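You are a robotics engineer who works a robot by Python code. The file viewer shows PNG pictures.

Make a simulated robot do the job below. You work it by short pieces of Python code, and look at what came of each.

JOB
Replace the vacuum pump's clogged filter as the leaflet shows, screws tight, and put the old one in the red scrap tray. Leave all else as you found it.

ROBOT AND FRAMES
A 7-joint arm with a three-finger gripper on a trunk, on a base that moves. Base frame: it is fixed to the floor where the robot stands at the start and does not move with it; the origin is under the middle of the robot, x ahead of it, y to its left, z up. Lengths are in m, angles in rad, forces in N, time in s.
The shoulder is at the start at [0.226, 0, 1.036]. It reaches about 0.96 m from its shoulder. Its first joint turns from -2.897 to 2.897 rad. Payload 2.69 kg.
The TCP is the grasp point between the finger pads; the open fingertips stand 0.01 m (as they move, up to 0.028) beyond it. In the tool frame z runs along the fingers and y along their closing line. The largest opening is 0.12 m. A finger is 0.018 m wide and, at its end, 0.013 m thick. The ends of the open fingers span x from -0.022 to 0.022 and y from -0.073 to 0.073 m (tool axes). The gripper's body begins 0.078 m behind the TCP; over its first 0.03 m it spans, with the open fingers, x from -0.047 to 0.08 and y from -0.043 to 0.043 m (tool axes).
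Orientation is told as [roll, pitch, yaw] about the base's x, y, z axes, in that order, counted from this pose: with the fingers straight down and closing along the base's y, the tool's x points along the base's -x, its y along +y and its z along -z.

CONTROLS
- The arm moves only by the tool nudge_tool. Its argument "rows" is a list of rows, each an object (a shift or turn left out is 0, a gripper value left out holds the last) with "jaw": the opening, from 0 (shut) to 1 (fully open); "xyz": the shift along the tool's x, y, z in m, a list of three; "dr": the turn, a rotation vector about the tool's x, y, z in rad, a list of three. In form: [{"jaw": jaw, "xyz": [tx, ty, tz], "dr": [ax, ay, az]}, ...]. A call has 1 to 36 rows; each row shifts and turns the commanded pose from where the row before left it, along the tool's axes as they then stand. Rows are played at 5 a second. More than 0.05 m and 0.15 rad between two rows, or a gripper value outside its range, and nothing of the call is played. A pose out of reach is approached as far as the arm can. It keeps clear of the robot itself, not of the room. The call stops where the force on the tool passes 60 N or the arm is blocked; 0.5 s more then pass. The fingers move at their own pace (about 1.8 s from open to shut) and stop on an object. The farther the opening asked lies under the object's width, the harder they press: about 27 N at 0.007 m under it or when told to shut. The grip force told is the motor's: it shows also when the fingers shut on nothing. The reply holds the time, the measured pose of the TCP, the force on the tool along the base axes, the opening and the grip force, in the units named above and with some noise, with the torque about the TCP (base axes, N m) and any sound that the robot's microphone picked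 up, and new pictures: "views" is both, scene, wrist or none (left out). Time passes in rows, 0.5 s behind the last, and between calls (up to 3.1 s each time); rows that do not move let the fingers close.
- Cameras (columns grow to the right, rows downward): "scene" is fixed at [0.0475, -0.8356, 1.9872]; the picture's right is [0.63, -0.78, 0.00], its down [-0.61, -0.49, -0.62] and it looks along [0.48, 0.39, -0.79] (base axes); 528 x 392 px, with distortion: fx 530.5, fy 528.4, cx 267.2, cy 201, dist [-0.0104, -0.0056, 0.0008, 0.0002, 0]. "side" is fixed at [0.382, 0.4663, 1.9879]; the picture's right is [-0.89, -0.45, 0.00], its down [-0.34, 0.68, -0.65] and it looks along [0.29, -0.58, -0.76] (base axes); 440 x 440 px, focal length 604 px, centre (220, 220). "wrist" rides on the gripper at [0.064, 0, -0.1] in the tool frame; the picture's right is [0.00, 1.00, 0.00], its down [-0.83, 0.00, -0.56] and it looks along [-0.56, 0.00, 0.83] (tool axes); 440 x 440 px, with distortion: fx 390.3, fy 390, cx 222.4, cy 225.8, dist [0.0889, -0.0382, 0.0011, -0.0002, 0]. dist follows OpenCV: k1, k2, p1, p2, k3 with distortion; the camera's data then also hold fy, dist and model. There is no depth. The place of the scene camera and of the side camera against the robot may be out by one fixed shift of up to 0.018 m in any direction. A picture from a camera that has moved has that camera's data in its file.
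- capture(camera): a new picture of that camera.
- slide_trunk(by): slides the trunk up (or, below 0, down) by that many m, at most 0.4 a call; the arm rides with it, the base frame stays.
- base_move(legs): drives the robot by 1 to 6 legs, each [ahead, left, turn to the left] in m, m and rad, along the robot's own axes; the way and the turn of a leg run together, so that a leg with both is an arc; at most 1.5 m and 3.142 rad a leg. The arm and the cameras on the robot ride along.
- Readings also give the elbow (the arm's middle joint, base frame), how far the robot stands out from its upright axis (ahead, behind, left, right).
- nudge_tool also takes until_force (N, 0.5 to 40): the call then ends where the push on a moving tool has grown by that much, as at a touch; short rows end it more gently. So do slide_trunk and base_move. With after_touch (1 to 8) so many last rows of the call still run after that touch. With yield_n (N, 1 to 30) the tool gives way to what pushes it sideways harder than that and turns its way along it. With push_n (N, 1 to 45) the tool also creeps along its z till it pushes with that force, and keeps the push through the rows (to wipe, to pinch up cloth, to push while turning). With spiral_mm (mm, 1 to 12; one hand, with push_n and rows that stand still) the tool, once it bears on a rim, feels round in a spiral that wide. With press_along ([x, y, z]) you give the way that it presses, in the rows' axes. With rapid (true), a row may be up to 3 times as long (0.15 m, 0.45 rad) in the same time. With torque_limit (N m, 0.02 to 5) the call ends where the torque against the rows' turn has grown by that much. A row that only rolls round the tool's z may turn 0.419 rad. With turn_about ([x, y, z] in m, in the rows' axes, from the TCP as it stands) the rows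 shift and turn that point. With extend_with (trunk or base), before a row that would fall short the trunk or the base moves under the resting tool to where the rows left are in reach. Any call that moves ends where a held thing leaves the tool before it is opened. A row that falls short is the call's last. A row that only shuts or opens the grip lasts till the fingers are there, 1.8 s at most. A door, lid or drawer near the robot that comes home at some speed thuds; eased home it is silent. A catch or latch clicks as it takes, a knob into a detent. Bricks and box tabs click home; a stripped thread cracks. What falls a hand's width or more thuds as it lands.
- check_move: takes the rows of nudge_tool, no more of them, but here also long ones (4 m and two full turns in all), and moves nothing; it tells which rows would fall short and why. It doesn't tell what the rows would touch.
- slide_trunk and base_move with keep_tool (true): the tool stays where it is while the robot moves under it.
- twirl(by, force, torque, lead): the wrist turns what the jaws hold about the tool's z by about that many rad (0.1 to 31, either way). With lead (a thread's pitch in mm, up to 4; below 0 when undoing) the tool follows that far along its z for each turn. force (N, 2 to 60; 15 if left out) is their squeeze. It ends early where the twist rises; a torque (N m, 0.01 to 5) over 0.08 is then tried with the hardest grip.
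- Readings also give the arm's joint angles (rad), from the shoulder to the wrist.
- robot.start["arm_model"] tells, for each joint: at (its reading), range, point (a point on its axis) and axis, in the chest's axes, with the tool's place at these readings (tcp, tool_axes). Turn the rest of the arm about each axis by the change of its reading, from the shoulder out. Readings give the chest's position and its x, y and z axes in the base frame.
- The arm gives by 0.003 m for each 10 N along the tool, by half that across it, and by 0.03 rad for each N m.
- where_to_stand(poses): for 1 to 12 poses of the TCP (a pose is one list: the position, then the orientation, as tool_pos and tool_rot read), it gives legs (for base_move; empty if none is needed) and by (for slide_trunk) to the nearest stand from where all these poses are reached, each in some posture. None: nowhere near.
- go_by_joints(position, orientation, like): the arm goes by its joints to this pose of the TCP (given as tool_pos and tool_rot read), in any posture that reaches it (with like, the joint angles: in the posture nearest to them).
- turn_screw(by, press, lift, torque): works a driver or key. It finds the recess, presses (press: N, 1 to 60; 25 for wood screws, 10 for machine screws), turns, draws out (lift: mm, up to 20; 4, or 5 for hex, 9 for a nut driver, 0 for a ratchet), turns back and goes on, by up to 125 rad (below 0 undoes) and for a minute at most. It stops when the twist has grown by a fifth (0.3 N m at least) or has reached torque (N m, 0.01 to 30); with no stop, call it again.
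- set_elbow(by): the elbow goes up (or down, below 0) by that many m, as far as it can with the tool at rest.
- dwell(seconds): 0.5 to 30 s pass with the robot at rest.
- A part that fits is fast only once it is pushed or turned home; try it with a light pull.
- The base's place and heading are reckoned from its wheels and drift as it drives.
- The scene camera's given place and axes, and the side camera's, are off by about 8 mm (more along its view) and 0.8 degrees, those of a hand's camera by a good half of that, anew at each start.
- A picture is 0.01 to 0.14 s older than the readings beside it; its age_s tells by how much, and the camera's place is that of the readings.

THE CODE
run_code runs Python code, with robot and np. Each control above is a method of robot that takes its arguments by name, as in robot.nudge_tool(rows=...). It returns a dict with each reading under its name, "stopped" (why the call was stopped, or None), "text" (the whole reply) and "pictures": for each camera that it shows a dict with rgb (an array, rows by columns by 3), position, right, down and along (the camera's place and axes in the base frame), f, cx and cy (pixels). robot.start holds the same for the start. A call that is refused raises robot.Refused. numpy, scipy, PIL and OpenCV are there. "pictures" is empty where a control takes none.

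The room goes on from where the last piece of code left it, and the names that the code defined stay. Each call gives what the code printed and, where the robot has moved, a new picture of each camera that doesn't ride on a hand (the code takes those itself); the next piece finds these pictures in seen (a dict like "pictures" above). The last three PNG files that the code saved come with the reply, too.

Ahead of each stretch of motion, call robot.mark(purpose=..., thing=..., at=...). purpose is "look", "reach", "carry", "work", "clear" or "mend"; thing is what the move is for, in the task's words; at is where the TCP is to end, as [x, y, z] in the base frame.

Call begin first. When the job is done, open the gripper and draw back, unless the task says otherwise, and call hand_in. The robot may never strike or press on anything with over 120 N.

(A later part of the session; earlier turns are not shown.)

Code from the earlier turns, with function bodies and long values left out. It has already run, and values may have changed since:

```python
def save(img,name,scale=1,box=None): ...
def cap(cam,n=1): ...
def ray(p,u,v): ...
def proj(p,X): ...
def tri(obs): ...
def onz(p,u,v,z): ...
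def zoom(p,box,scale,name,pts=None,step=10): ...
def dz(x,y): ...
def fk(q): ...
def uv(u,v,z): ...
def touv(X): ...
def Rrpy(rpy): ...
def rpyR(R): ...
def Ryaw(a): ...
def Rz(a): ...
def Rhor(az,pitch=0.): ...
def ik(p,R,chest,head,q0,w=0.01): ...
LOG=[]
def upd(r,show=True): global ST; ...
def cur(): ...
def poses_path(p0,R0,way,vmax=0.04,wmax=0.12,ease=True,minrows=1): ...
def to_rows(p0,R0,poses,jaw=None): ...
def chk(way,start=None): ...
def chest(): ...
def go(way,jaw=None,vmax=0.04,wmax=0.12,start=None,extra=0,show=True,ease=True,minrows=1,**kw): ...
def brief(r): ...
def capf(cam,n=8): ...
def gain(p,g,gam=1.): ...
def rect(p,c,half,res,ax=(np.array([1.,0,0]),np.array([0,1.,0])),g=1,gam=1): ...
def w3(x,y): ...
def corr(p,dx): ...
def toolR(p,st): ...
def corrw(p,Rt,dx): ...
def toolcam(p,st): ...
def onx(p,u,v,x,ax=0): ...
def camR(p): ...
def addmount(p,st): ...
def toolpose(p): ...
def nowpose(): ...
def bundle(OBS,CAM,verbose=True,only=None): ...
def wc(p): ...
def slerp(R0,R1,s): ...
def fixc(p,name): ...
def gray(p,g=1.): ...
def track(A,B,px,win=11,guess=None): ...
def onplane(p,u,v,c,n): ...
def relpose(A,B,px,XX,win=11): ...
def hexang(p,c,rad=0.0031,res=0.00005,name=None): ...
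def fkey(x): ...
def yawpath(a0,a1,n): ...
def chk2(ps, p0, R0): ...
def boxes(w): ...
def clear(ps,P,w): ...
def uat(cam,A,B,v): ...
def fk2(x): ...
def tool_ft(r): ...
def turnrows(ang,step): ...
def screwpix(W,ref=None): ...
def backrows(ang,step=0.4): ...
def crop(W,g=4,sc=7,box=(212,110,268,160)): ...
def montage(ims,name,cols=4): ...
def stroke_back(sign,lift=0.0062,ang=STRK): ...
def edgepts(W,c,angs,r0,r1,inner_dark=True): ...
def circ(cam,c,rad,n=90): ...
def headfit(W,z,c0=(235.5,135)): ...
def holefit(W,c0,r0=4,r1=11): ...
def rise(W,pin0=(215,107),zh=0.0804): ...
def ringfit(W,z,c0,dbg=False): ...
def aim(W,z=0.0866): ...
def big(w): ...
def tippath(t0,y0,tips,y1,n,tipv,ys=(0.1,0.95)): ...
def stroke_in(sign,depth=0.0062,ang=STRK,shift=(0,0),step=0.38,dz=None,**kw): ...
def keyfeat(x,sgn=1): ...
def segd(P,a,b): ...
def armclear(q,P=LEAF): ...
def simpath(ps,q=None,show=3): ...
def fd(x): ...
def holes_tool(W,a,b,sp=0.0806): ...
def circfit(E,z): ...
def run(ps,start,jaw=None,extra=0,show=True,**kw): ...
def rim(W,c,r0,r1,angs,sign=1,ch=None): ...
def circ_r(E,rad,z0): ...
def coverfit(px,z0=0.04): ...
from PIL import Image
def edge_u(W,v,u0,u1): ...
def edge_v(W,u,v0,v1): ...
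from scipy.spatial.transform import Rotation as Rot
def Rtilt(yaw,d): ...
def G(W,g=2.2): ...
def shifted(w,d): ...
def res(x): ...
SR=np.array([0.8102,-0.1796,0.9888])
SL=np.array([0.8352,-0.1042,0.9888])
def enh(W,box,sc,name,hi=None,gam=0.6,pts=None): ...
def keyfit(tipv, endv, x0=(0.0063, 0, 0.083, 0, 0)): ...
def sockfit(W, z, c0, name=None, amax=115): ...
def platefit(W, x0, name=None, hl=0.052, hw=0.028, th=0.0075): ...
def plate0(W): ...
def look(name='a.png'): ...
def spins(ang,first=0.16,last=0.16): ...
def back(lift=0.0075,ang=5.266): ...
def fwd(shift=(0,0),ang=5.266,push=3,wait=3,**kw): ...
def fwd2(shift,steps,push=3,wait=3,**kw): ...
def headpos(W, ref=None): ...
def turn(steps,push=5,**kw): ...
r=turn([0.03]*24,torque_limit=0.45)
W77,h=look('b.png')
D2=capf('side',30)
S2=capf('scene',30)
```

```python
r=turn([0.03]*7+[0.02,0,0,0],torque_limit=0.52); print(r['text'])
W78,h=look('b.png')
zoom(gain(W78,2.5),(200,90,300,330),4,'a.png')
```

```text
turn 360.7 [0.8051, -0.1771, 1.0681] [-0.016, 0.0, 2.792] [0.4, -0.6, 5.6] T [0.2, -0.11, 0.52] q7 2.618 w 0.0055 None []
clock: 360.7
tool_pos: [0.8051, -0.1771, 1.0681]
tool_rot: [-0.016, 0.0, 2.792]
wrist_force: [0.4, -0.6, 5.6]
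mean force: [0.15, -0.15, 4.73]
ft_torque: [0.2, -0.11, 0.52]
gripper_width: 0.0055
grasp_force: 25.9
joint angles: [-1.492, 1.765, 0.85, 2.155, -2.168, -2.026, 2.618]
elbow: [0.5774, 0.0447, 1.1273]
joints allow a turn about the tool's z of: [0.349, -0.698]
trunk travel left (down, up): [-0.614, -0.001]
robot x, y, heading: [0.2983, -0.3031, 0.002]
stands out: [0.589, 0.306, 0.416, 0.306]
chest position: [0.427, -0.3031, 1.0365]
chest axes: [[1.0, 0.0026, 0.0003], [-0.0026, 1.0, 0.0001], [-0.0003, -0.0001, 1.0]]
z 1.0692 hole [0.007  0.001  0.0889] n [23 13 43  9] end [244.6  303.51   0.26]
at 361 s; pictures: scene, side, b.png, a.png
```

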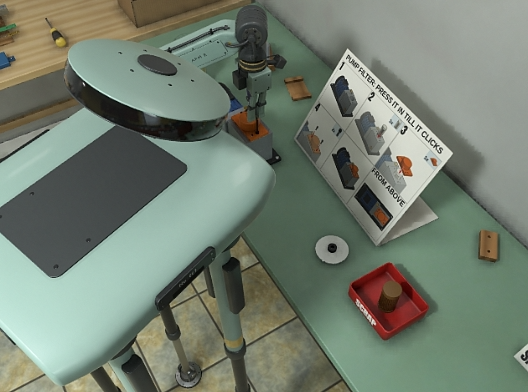

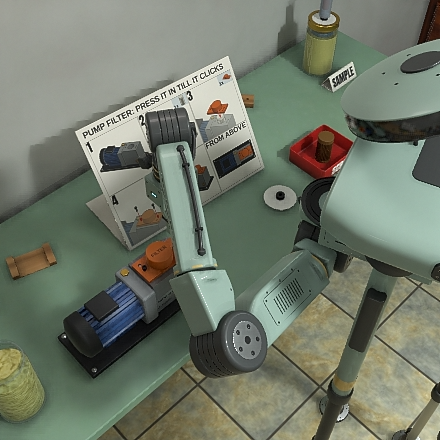

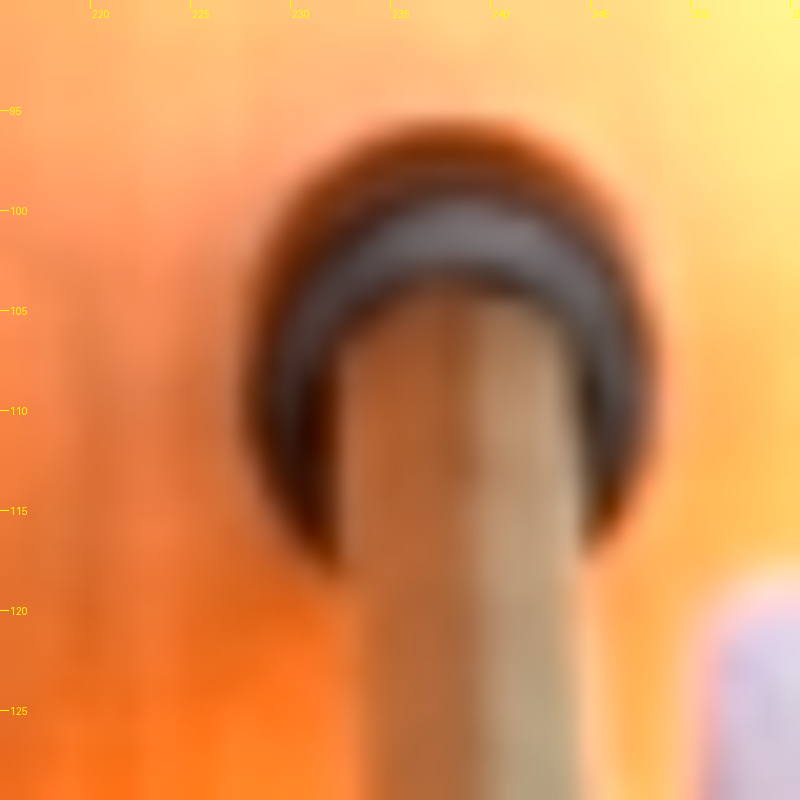

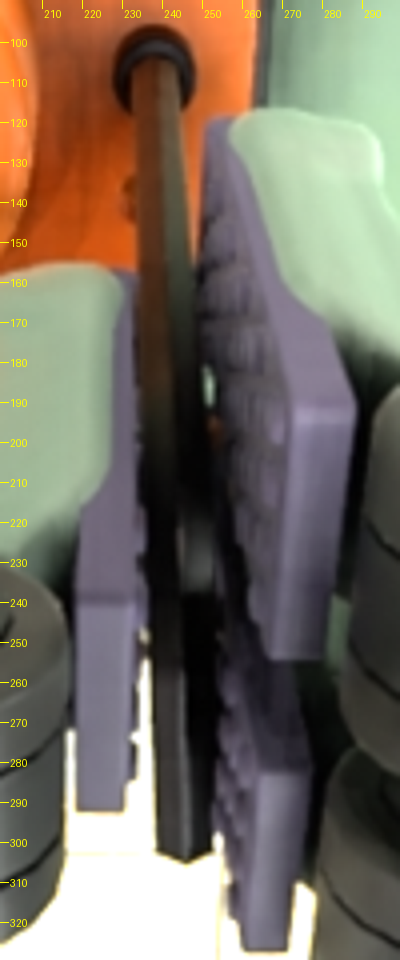

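```python
p0,R0=cur()
y0=rpyR(R0)[2]-2*np.pi
tipL=np.array([0.0066,-0.0002,0.086])
t0=p0+R0@np.array([0.0066,0.001,0.086]); print(t0,y0)
cen=(SR+SL)/2; cen[2]=0
SL=np.array([0.8352,-0.1042,0.990]); yL0=2.36
# first: unload and draw out along the tool's axis
ps=[]
Ru=R0@Rot.from_rotvec([0,0,-0.06]).as_matrix()
for d,Rr in ((-0.0005,Ru),(0.001,Ru),(0.005,Ru),(0.010,slerp(Ru,Ryaw(y0+0.06),0.5))):
    ps.append((t0+np.array([0,0,max(d,0)])-Rr@np.array([0.0066,0.001,0.086]),Rr))
N=19
s=np.arange(1,N+1)/N; e=s-0.6*np.sin(2*np.pi*s)/(2*np.pi)
wy=np.r_[0.35,0.8,[1]*(N-4),0.8,0.4]; ey=np.cumsum(wy)/wy.sum()
a0=np.arctan2(*(t0-cen)[[1,0]]); a1=np.arctan2(*(SL-cen)[[1,0]]); r0=np.hypot(*(t0-cen)[:2]); r1=np.hypot(*(SL-cen)[:2])
print(a0,a1,r0,r1)
for ei,eyi in zip(e,ey):
    a=a0+(a1-a0)*ei; rad=r0+(r1-r0)*ei+0.004*np.sin(np.pi*ei)
    z=0.9965 if ei<0.93 else 0.9965-(ei-0.93)/0.07*0.0012
    tip=np.array([cen[0]+rad*np.cos(a),cen[1]+rad*np.sin(a),z]); Rr=Ryaw(y0+0.06+(yL0-y0-0.06)*eyi)
    ps.append((tip-Rr@tipL,Rr))
rows=to_rows(p0,R0,ps)
print(max(np.linalg.norm(r_['dr']) for r_ in rows),max(np.linalg.norm(r_['xyz']) for r_ in rows))
print(robot.check_move(rows=rows)['text']); simpath(ps,show=3)
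print(np.round([touv(p+R@tipL) for p,R in ps],4))
```

```text
[ 0.8114 -0.179   0.9821] -3.4911853071795864
-1.8656670703408504 1.2506381277402931 0.03878108064265768 0.03971825776642275
0.3337858966674119 0.013446661908149726
every row is in reach
0 [-1.51  1.78  0.86  2.15 -2.17 -2.01  2.58] 0.0 elb [0.526 0.232 1.135] tcp [0.818 0.103 1.068] clr 0.251
3 [-1.52  1.81  0.85  2.13 -2.2  -2.01  2.59] 0.0 elb [0.525 0.229 1.144] tcp [0.818 0.104 1.078] clr 0.256
6 [-1.62  1.99  0.94  2.1  -2.27 -1.84  2.  ] 0.0 elb [0.502 0.199 1.201] tcp [0.829 0.1   1.082] clr 0.248
9 [-1.67  2.16  1.05  2.04 -2.33 -1.69  1.13] 0.0 elb [0.502 0.166 1.252] tcp [0.853 0.106 1.082] clr 0.229
12 [-1.61  2.16  1.13  1.95 -2.29 -1.69  0.19] 0.0 elb [0.518 0.172 1.25 ] tcp [0.872 0.136 1.082] clr 0.214
15 [-1.66  2.16  1.17  1.9  -2.26 -1.7  -0.7 ] 0.0 elb [0.506 0.169 1.249] tcp [0.861 0.173 1.082] clr 0.228
18 [-1.75  2.16  1.16  1.91 -2.27 -1.7  -1.63] 0.0 elb [0.482 0.16  1.25 ] tcp [0.836 0.188 1.082] clr 0.252
21 [-1.81  2.16  1.13  1.95 -2.29 -1.69 -2.55] 0.0 elb [0.465 0.151 1.25 ] tcp [0.819 0.186 1.082] clr 0.266
22 [-1.82  2.16  1.12  1.96 -2.29 -1.69 -2.68] 0.0 elb [0.462 0.15  1.25 ] tcp [0.816 0.185 1.081] clr 0.268
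[[0.8244 0.1051 0.9821]
 [0.8244 0.1051 0.9831]
 [0.8244 0.1051 0.9871]
 [0.8244 0.1051 0.9921]
 [0.8271 0.1038 0.9965]
 [0.8301 0.104  0.9965]
 [0.834  0.1045 0.9965]
 [0.8388 0.1057 0.9965]
 [0.8447 0.1082 0.9965]
 [0.8512 0.1124 0.9965]
 [0.8576 0.119  0.9965]
 [0.8628 0.1278 0.9965]
 [0.8655 0.1385 0.9965]
 [0.8652 0.1498 0.9965]
 [0.8618 0.1603 0.9965]
 [0.8562 0.1689 0.9965]
 [0.8494 0.1752 0.9965]
 [0.8425 0.1791 0.9965]
 [0.8365 0.1813 0.9965]
 [0.8315 0.1823 0.9965]
 [0.8275 0.1826 0.9961]
 [0.8244 0.1826 0.9957]
 [0.8217 0.1823 0.9953]]
at 361 s; pictures: scene, side
```

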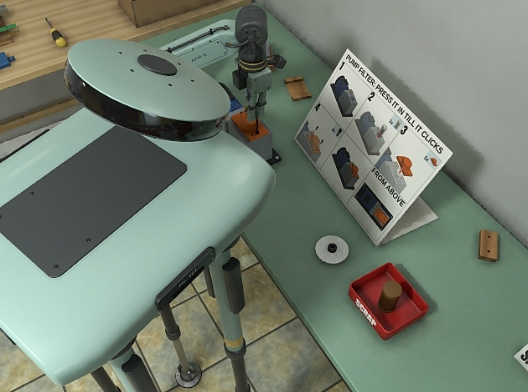

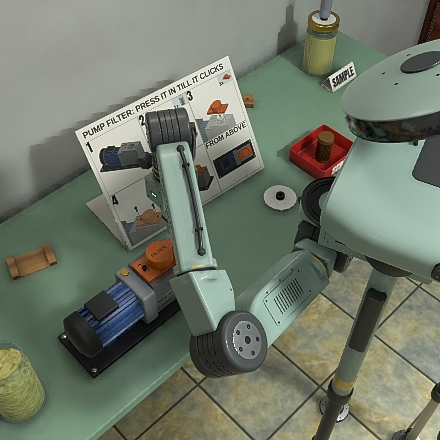

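```python
ps=[(p+np.array([0,0,0.0008 if i==0 else 0.0018]),R) for i,(p,R) in enumerate(ps)]
robot.mark(purpose='carry',thing='hex key to the left cover screw',at=[float(x) for x in ps[-1][0]])
r=run(ps,(p0,R0),extra=1,rapid=True)
W79,h=look('a.png'); print(headpos(W79))
Image.fromarray(G(W79)).resize((880,880),Image.BICUBIC).save('c.png')
```

```text
t 366.5 pos [0.8318, -0.1001, 1.0818] rot [0.006, 0.0, 2.338] F [-0.6, 0.3, -1.2] T [0.0, -0.02, 0.0] w 0.0052 g 25.6
  q [-1.684, 1.955, 1.025, 1.951, -2.162, -1.885, -2.808] elbow [0.5208, 0.0282, 1.1869] chest [0.4267, -0.3024, 1.0363] stopped None {"joints allow a turn about the tool's z of": [5.76, 0.0]}
  err [ 1.4 -0.4 -1.3] mm 24 rows
z 1.0817 hole [ 0.0059 -0.0031  0.1017] n [22 11 18 11] end [241.58 297.65   0.17]
(np.float64(230.19999999999942), np.float64(90.99999999999972), np.float64(95.71489758662398), np.float64(17.39999999999901))
at 367 s; pictures: scene, side, a.png, c.png
```

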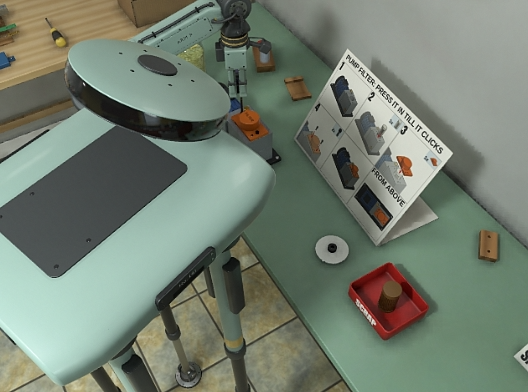

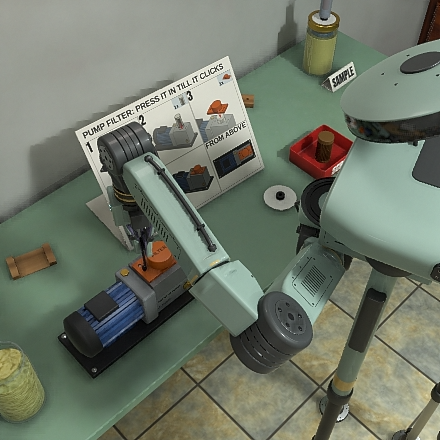

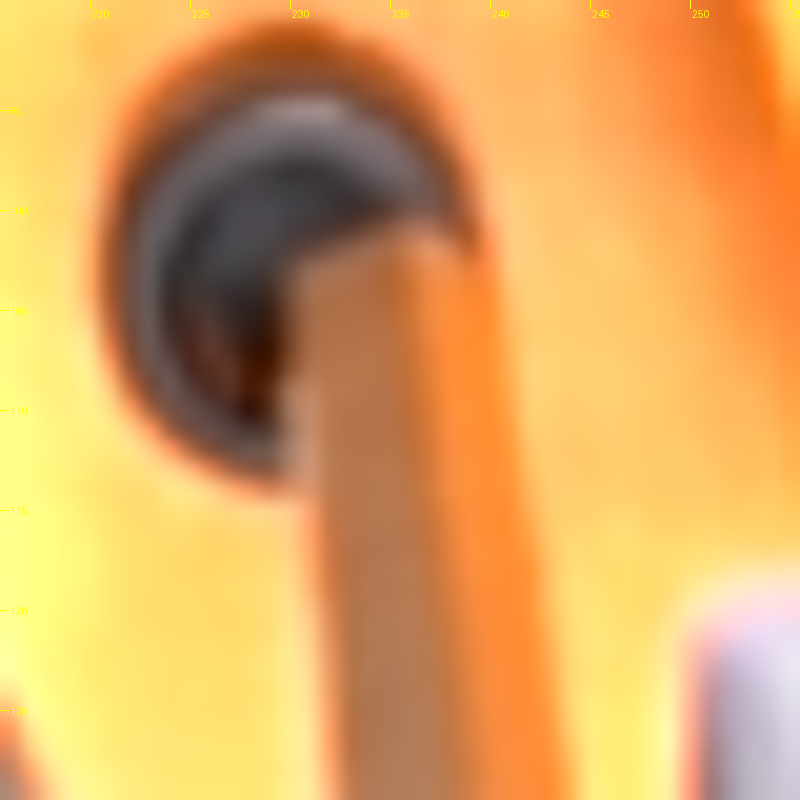

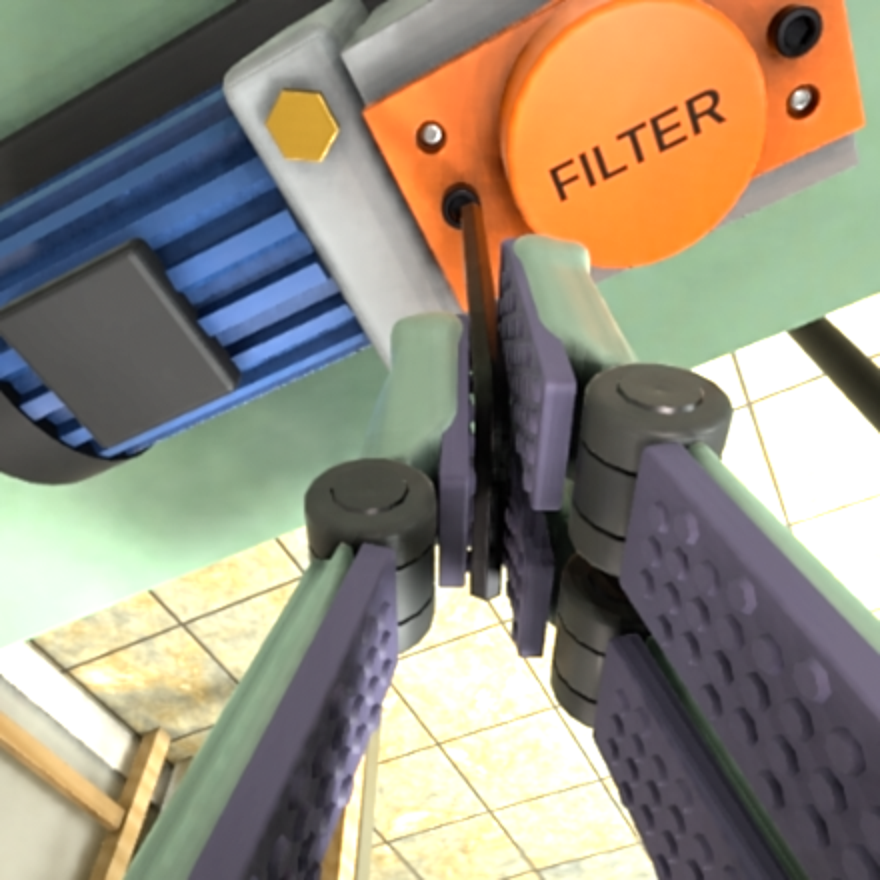

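```python
tipL=np.array([0.0069,-0.0003,0.0883]); PIV=[0.0069,-0.0003,0.0883]
robot.mark(purpose='work',thing='left cover screw',at=[0.831,-0.099,1.072])
r=robot.nudge_tool(rows=[{'xyz':[-0.0002,-0.0023,0.0006]}]); upd(r,show=False); print(r['tool_pos'],r['wrist_force'])
W80,h=look('a.png'); print(headpos(W80))
zoom(gain(W80,3),(228,280,262,310),14,'b.png')
```

```text
[0.8337, -0.0982, 1.081] [0.0, 0.2, -0.8]
z 1.0811 hole [ 0.0066 -0.0006  0.1016] n [20  3 17 11] end [242.28 297.86   0.2 ]
(np.float64(235.5499999999991), np.float64(89.79999999999978), np.float64(94.97893586358839), np.float64(19.299999999998903))
at 367 s; pictures: scene, side, a.png, b.png
```

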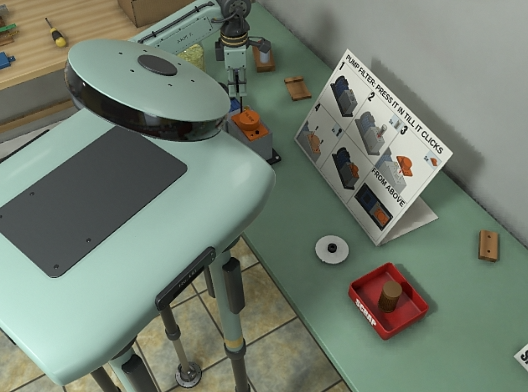

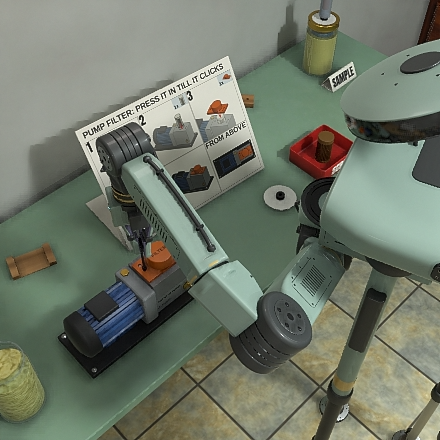

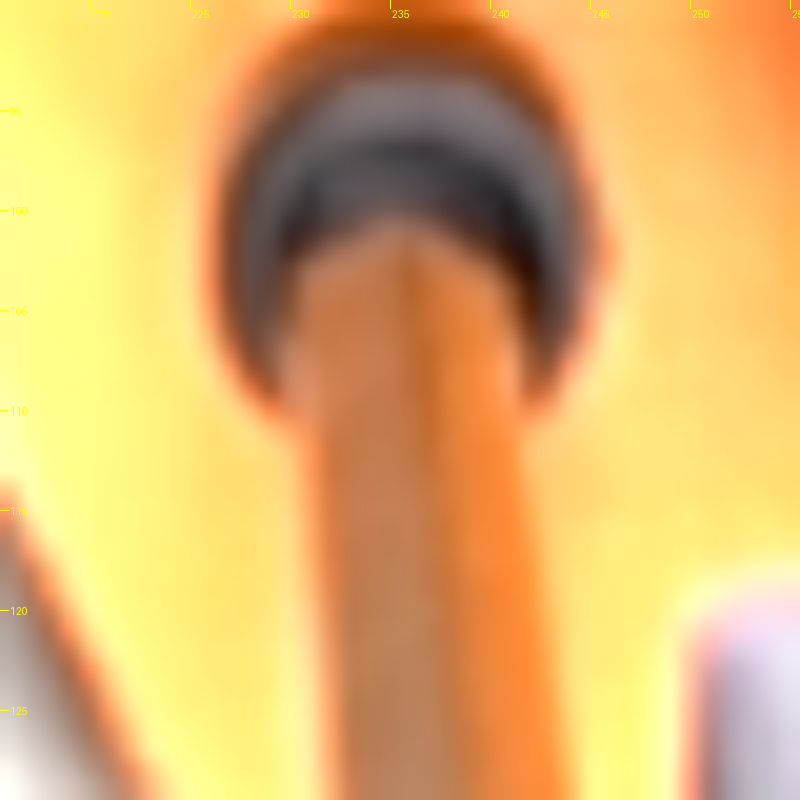

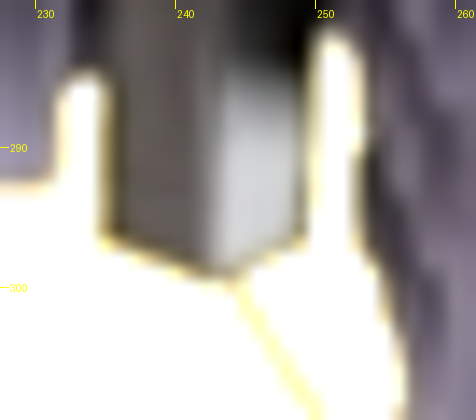

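```python
st=[0.13]*9; st+=[(5.52-sum(st)-0.16)/15]*15+[0.16]
print(max(st))
r=fwd2((0.00045,0.0001),st,push=3,wait=2)
W81,h=look('b.png'); print(headpos(W81))
```

```text
0.2793333333333333
fwd 373.2 [0.83, -0.1029, 1.0748] [0.007, -0.005, 3.102] [0.1, 0.0, 3.8] T [0.01, 0.07, -0.03] q7 2.595 None []
z 1.0736 hole [ 0.007  -0.0013  0.0946] n [13 16 37  0] end [240.29 297.21   0.22]
(np.float64(234.69999999999916), np.float64(93.79999999999956), np.float64(99.82938547636378), np.float64(19.399999999998897))
at 373 s; pictures: scene, side, b.png
```

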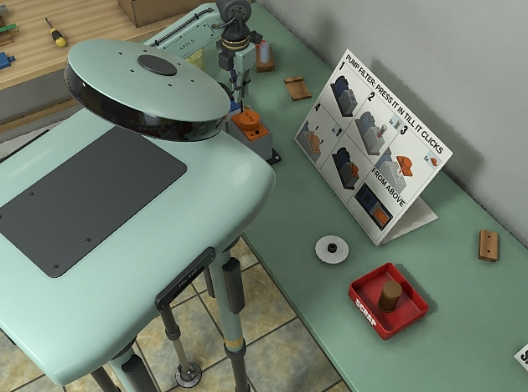

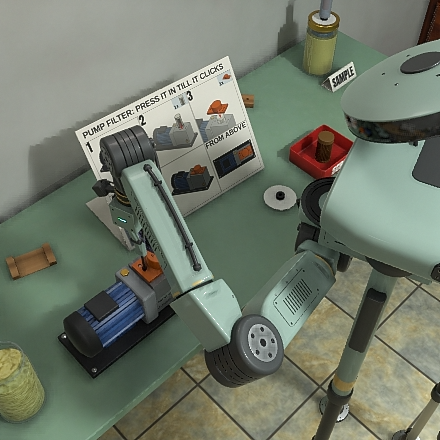

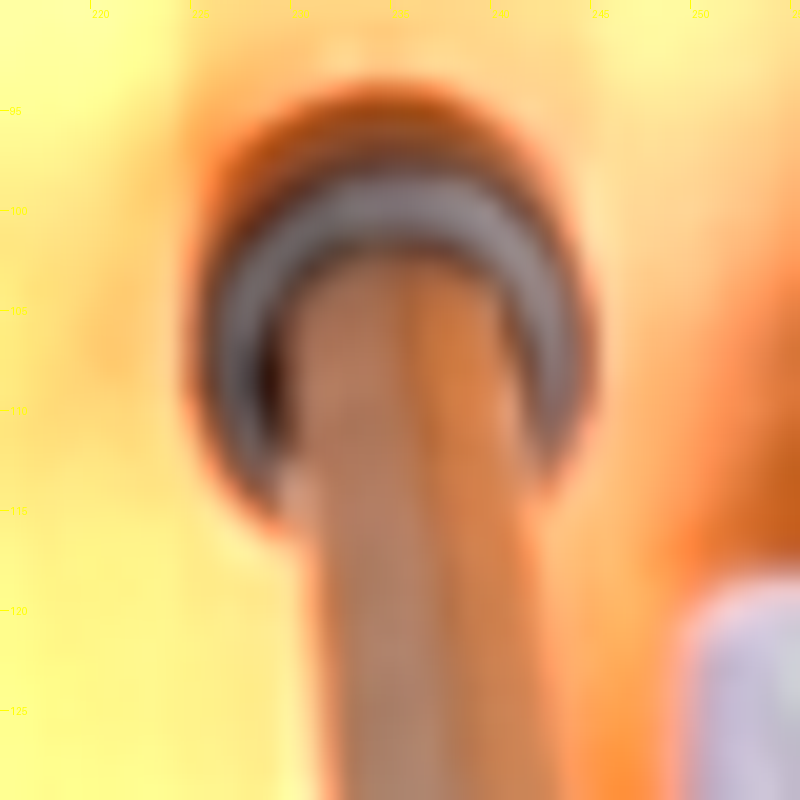

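```python
PIV=[0.007,-0.0004,0.0883]
r=back(lift=0.007)
W82,h=look(); print(headpos(W82))
```

```text
Traceback (most recent call last):
  File "code147", line 2, in <module>
    r=back(lift=0.007)
  File "code130", line 6, in back
    r=robot.nudge_tool(rows=rows,turn_about=PIV); upd(r,show=False)
Refused: row 22 steps farther than a row can; nothing moved
at 373 s; pictures: scene, side
```

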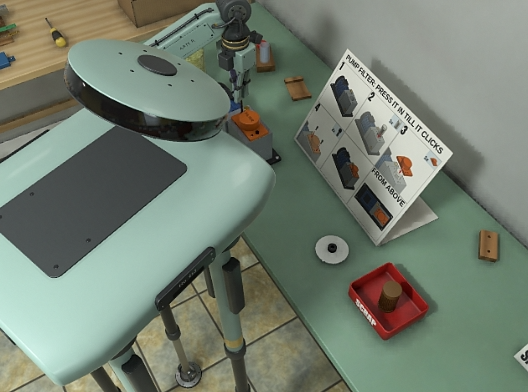

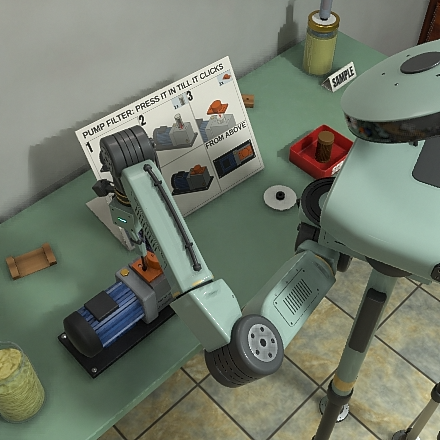

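```python
def back(lift=0.0075,ang=5.266):
    rows=[{'xyz':[0,0,-lift*0.5]},{'xyz':[0,0,-lift*0.5]}]+[{'dr':[0,0,-float(x)]} for x in spins(ang,first=0.06,last=0.22)]
    r=robot.nudge_tool(rows=rows,turn_about=PIV); upd(r,show=False)
    print('back',r['clock'],r['tool_pos'],r['tool_rot'],r['wrist_force'],'q7',r['joint angles'][6],r['stopped'],[l for l in r['text'].split('\n') if 'sound' in l or 'hear' in l])
    return r
r=back(lift=0.007)
W82,h=look(); print(headpos(W82))
```

```text
back 378.5 [0.8342, -0.0963, 1.0804] [0.005, 0.004, 2.086] [-0.8, 0.2, -0.6] q7 -2.553 None []
z 1.0803 hole [ 0.0062 -0.0004  0.1019] n [16  0 16 11] end [240.07 297.16   0.25]
(np.float64(235.7499999999991), np.float64(90.19999999999976), np.float64(95.24644434286024), np.float64(19.49999999999889))
at 379 s; pictures: scene, side, a.png
```

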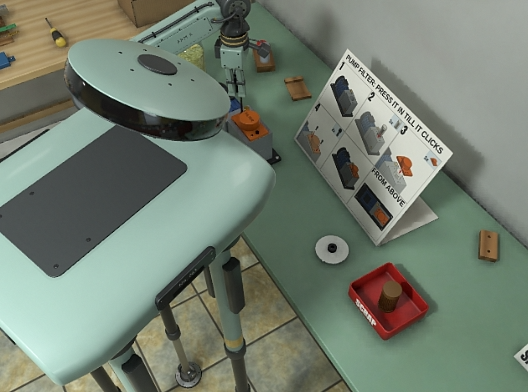

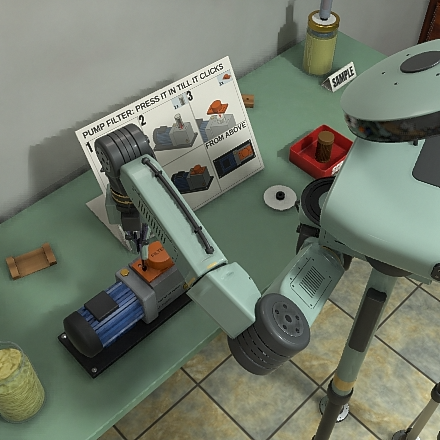

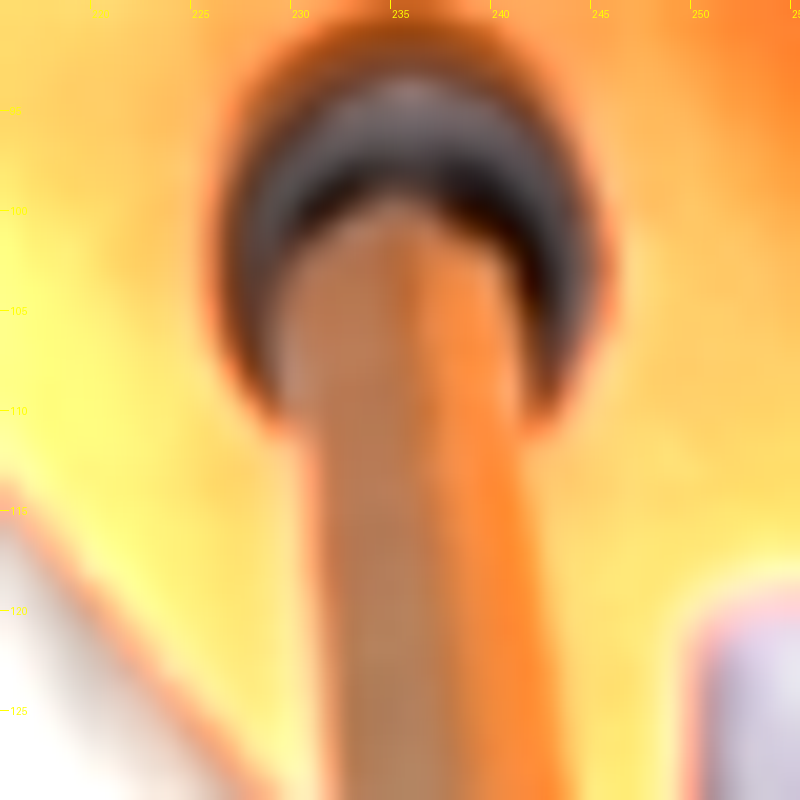

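```python
PIV=[0.0072,-0.0004,0.0883]
r=fwd((-0.0002,0.0003),push=4)
W83,h=look('b.png'); print(headpos(W83))
if r['tool_pos'][2]<1.0757 and r['stopped'] is None:
    r=back(lift=0.007); W84,h=look(); print(headpos(W84))
```

```text
fwd 384.0 [0.8299, -0.1041, 1.0726] [0.004, -0.008, 3.098] [-1.1, 0.2, 3.2] T [0.03, 0.07, 0.03] q7 2.599 None []
z 1.0743 hole [ 0.0071 -0.0013  0.0936] n [13 16 37  0] end [240.77 297.5    0.23]
(np.float64(234.69999999999916), np.float64(93.49999999999957), np.float64(99.56763345623192), np.float64(19.399999999998897))
back 389.0 [0.8327, -0.0975, 1.0796] [0.004, 0.004, 2.086] [0.1, 0.3, -0.5] q7 -2.552 None []
z 1.0796 hole [ 0.0066 -0.0006  0.1012] n [16  0 16 12] end [240.05 297.1    0.25]
(np.float64(235.19999999999914), np.float64(89.29999999999981), np.float64(94.28745830794588), np.float64(19.399999999998897))
at 389 s; pictures: scene, side, b.png, a.png
```

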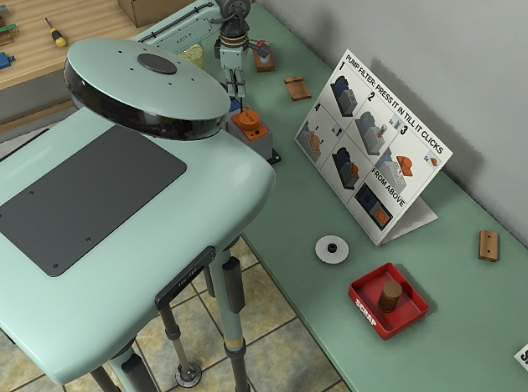

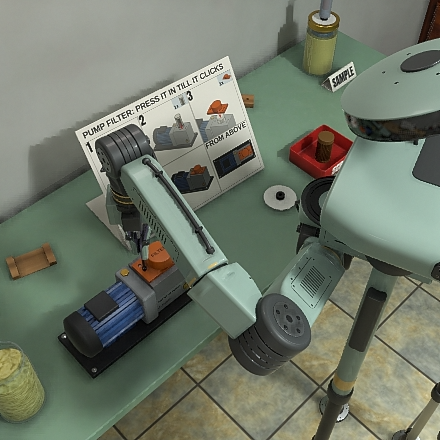

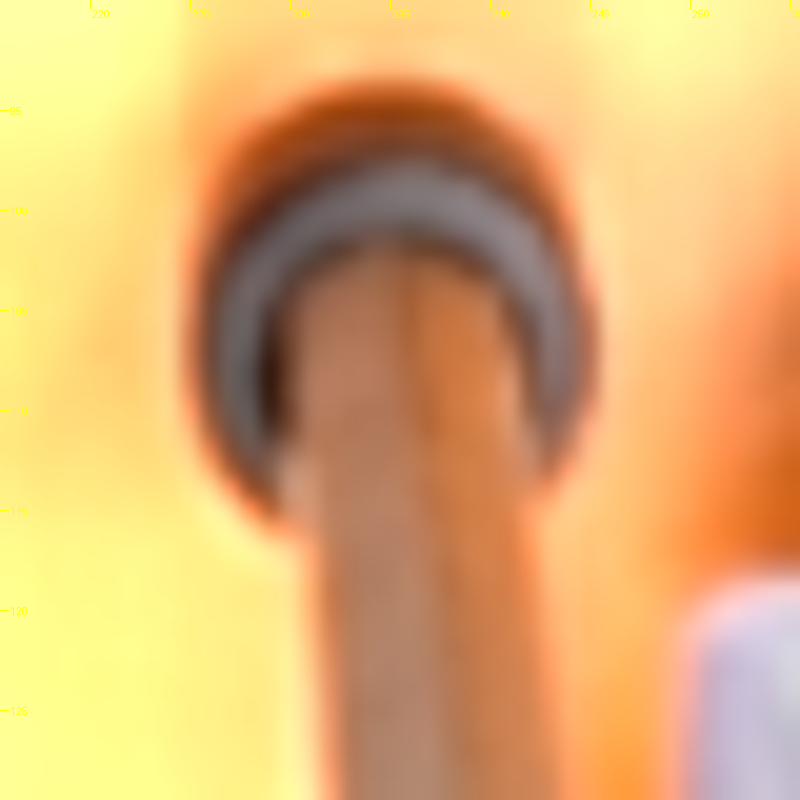

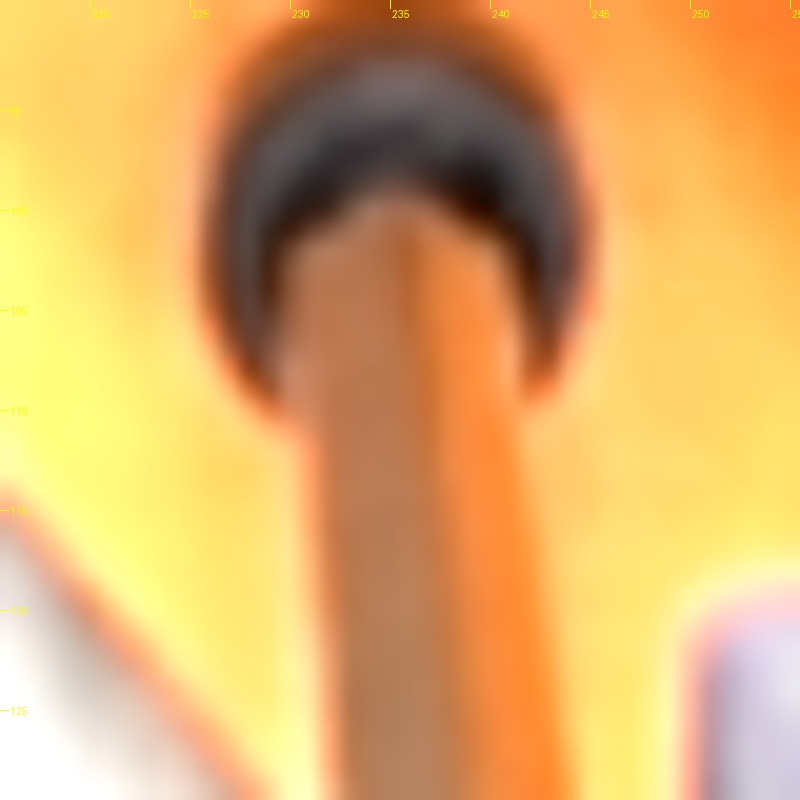

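```python
r=fwd((0.0,0.0001),push=4)
W85,h=look('b.png'); print(headpos(W85))
if r['tool_pos'][2]<1.075 and r['stopped'] is None:
    r=back(lift=0.007); W86,h=look(); print(headpos(W86))
```

```text
fwd 394.6 [0.83, -0.1038, 1.0719] [0.005, -0.001, 3.1] [-0.2, -0.7, 2.7] T [-0.05, -0.03, 0.0] q7 2.595 None []
z 1.0722 hole [ 0.0069 -0.0012  0.0925] n [15 15 40  0] end [240.47 297.27   0.22]
(np.float64(235.09999999999914), np.float64(94.19999999999953), np.float64(100.00610396842629), np.float64(19.599999999998886))
back 400.3 [0.8334, -0.0976, 1.0767] [0.005, 0.001, 2.084] [0.4, 0.3, 0.7] q7 -2.539 None []
z 1.076 hole [ 0.0069 -0.0014  0.0977] n [16  0 16 12] end [240.35 297.25   0.25]
(np.float64(233.49999999999923), np.float64(89.99999999999977), np.float64(95.18968017766399), np.float64(19.599999999998886))
at 400 s; pictures: scene, side, b.png, a.png
```

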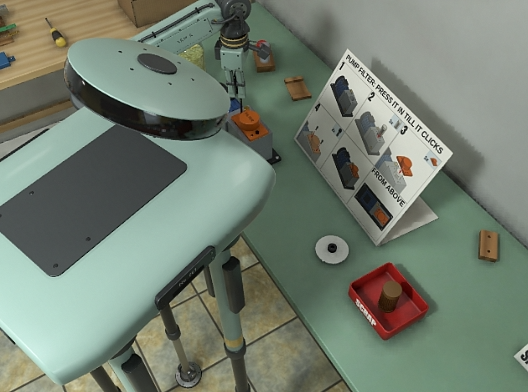

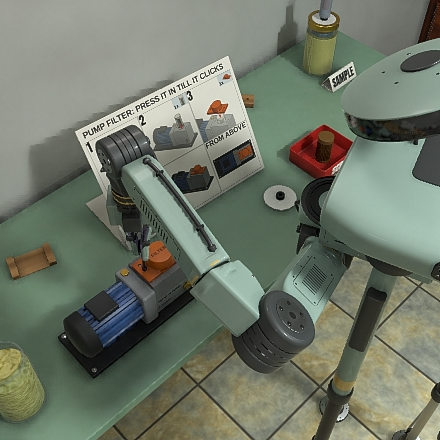

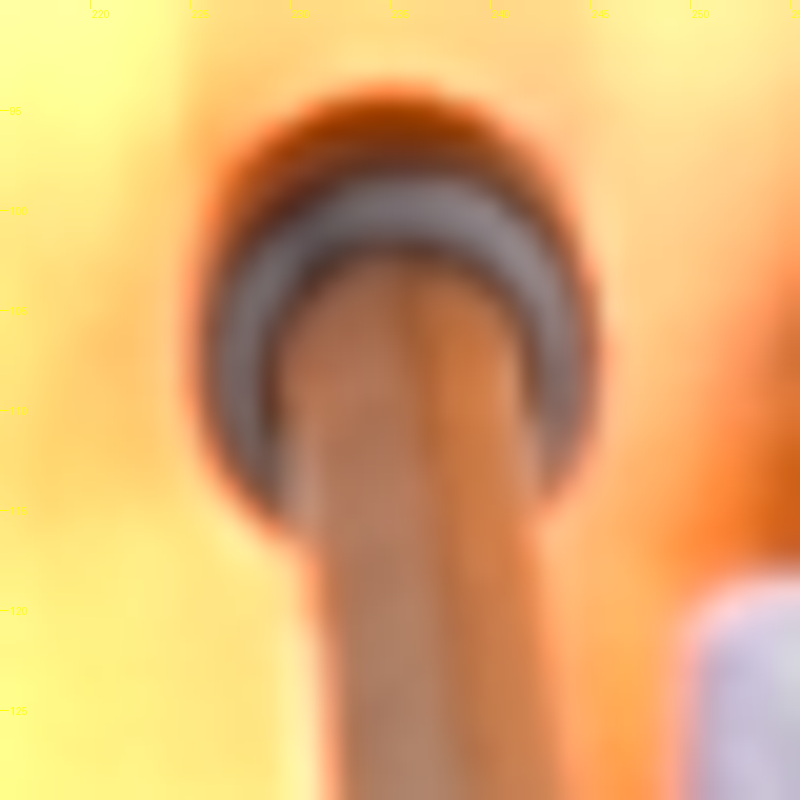

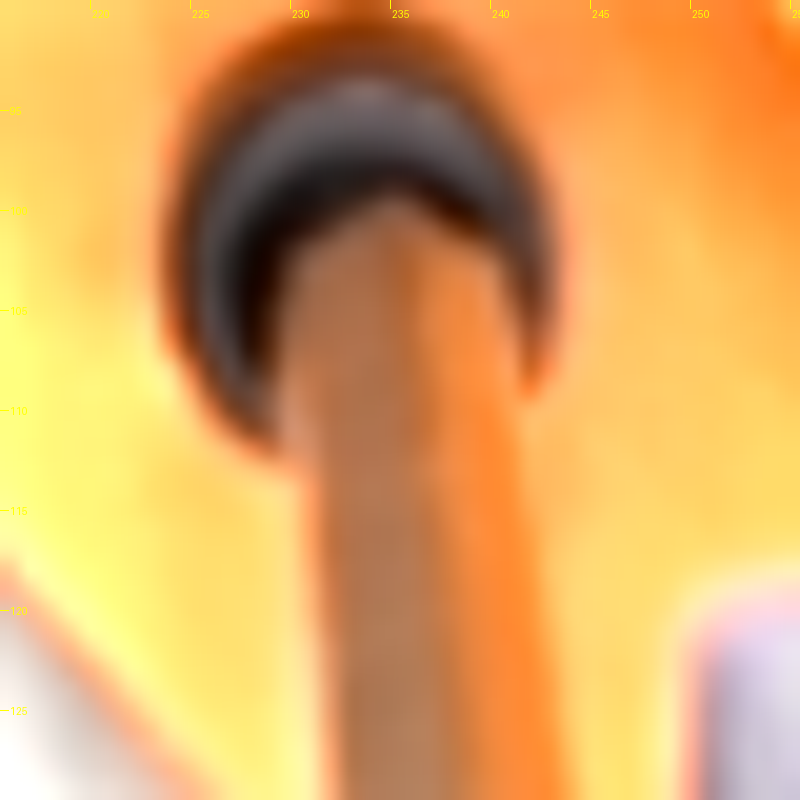

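```python
def fwd2(shift,steps,push=3,wait=3,dz=0,**kw):
    rows=[{'xyz':[float(shift[0]),float(shift[1]),dz]}]+[{}]*wait+[{'dr':[0,0,float(x)]} for x in steps]
    r=robot.nudge_tool(rows=rows,turn_about=PIV,push_n=push,**kw); upd(r,show=False)
    print('fwd',r['clock'],r['tool_pos'],r['tool_rot'],r['wrist_force'],'T',r['ft_torque'],'q7',r['joint angles'][6],r['stopped'],[l for l in r['text'].split('\n') if 'sound' in l or 'hear' in l])
    return r
r=fwd2((0.0002,-0.0007),spins(5.266,first=0.1,last=0.2),push=4,dz=-0.0018,torque_limit=0.18)
W87,h=look('b.png'); print(headpos(W87))
if r['tool_pos'][2]<1.074 and r['stopped'] is None:
    r=back(lift=0.0078); W88,h=look(); print(headpos(W88))
```

```text
fwd 405.8 [0.8288, -0.1034, 1.0735] [0.005, 0.004, 3.099] [-0.9, 0.3, 3.9] T [-0.03, 0.03, -0.01] q7 2.594 None []
z 1.0701 hole [ 0.0072 -0.0013  0.0914] n [17 15 38  0] end [240.45 297.27   0.22]
(np.float64(235.04999999999916), np.float64(93.59999999999957), np.float64(99.37277682972665), np.float64(19.69999999999888))
back 410.9 [0.8348, -0.0975, 1.0786] [0.004, 0.001, 2.088] [0.4, -0.7, -0.5] q7 -2.545 None []
z 1.0782 hole [ 0.0066 -0.0012  0.0995] n [16  0 16 11] end [240.19 297.2    0.24]
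(np.float64(234.2499999999992), np.float64(89.19999999999982), np.float64(94.27567357908735), np.float64(19.49999999999889))
at 411 s; pictures: scene, side, b.png, a.png
```

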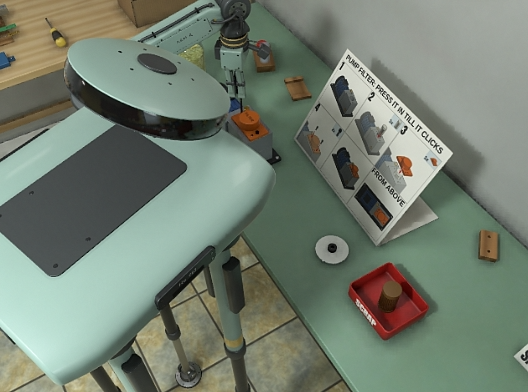

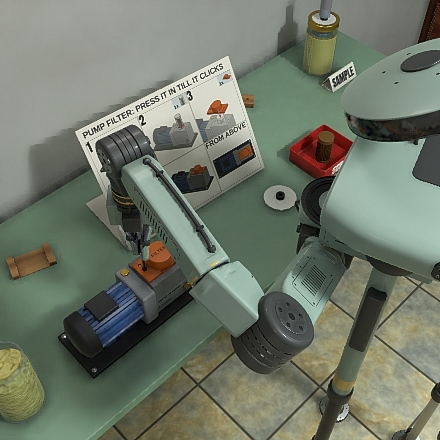

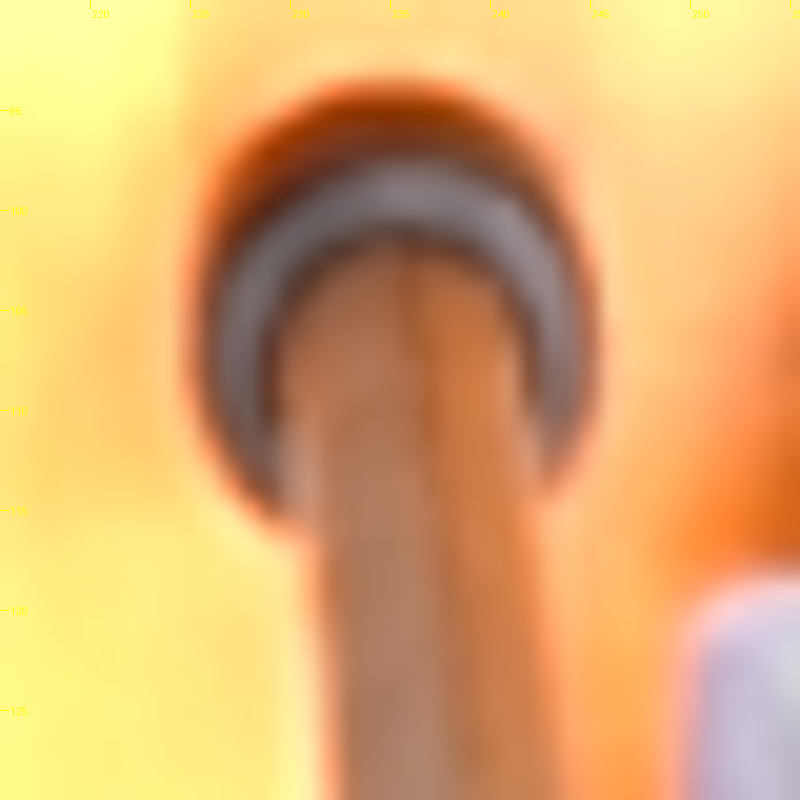

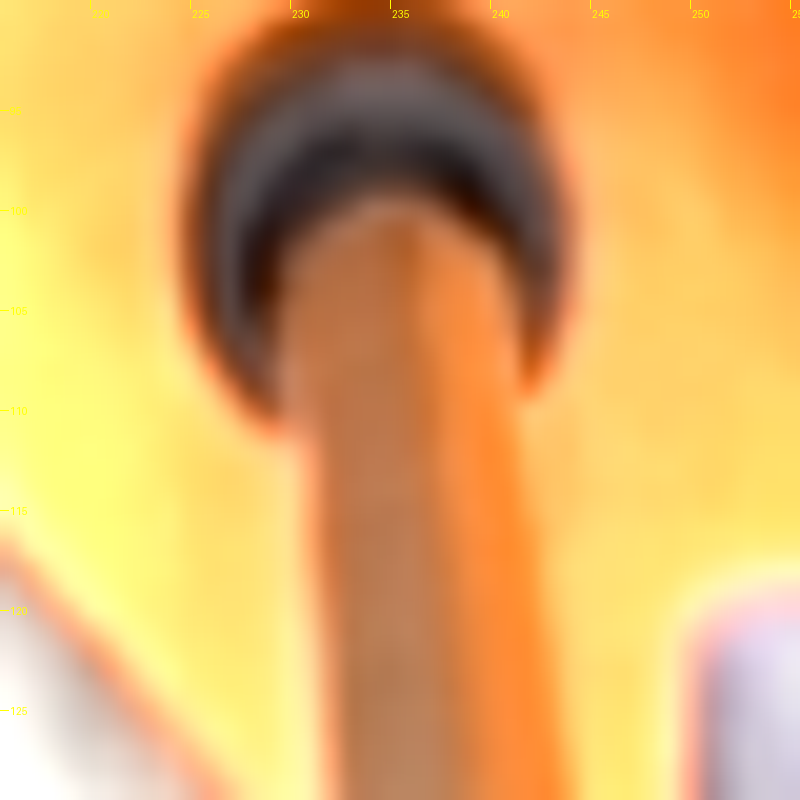

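```python
st=[0.1]+[0.27]*12; st+=[(5.266-sum(st))/10]*10
r=fwd2((-0.0001,-0.00035),st,push=4,torque_limit=0.15)
W89,h=look('b.png'); print(headpos(W89))
```

```text
fwd 416.5 [0.8306, -0.1068, 1.0703] [0.002, -0.004, -2.657] [0.5, -1.0, 0.3] T [-0.04, 0.02, 0.0] q7 2.065 stopped in row 26: the torque grew by the amount asked; the commanded pose is now the measured one []
z 1.0708 hole [ 0.0074 -0.0003  0.0907] n [23  0 28  6] end [240.54 297.54   0.35]
(np.float64(235.94999999999908), np.float64(93.79999999999956), np.float64(99.89509090477895), np.float64(20.099999999998857))
at 416 s; pictures: scene, side, b.png
```

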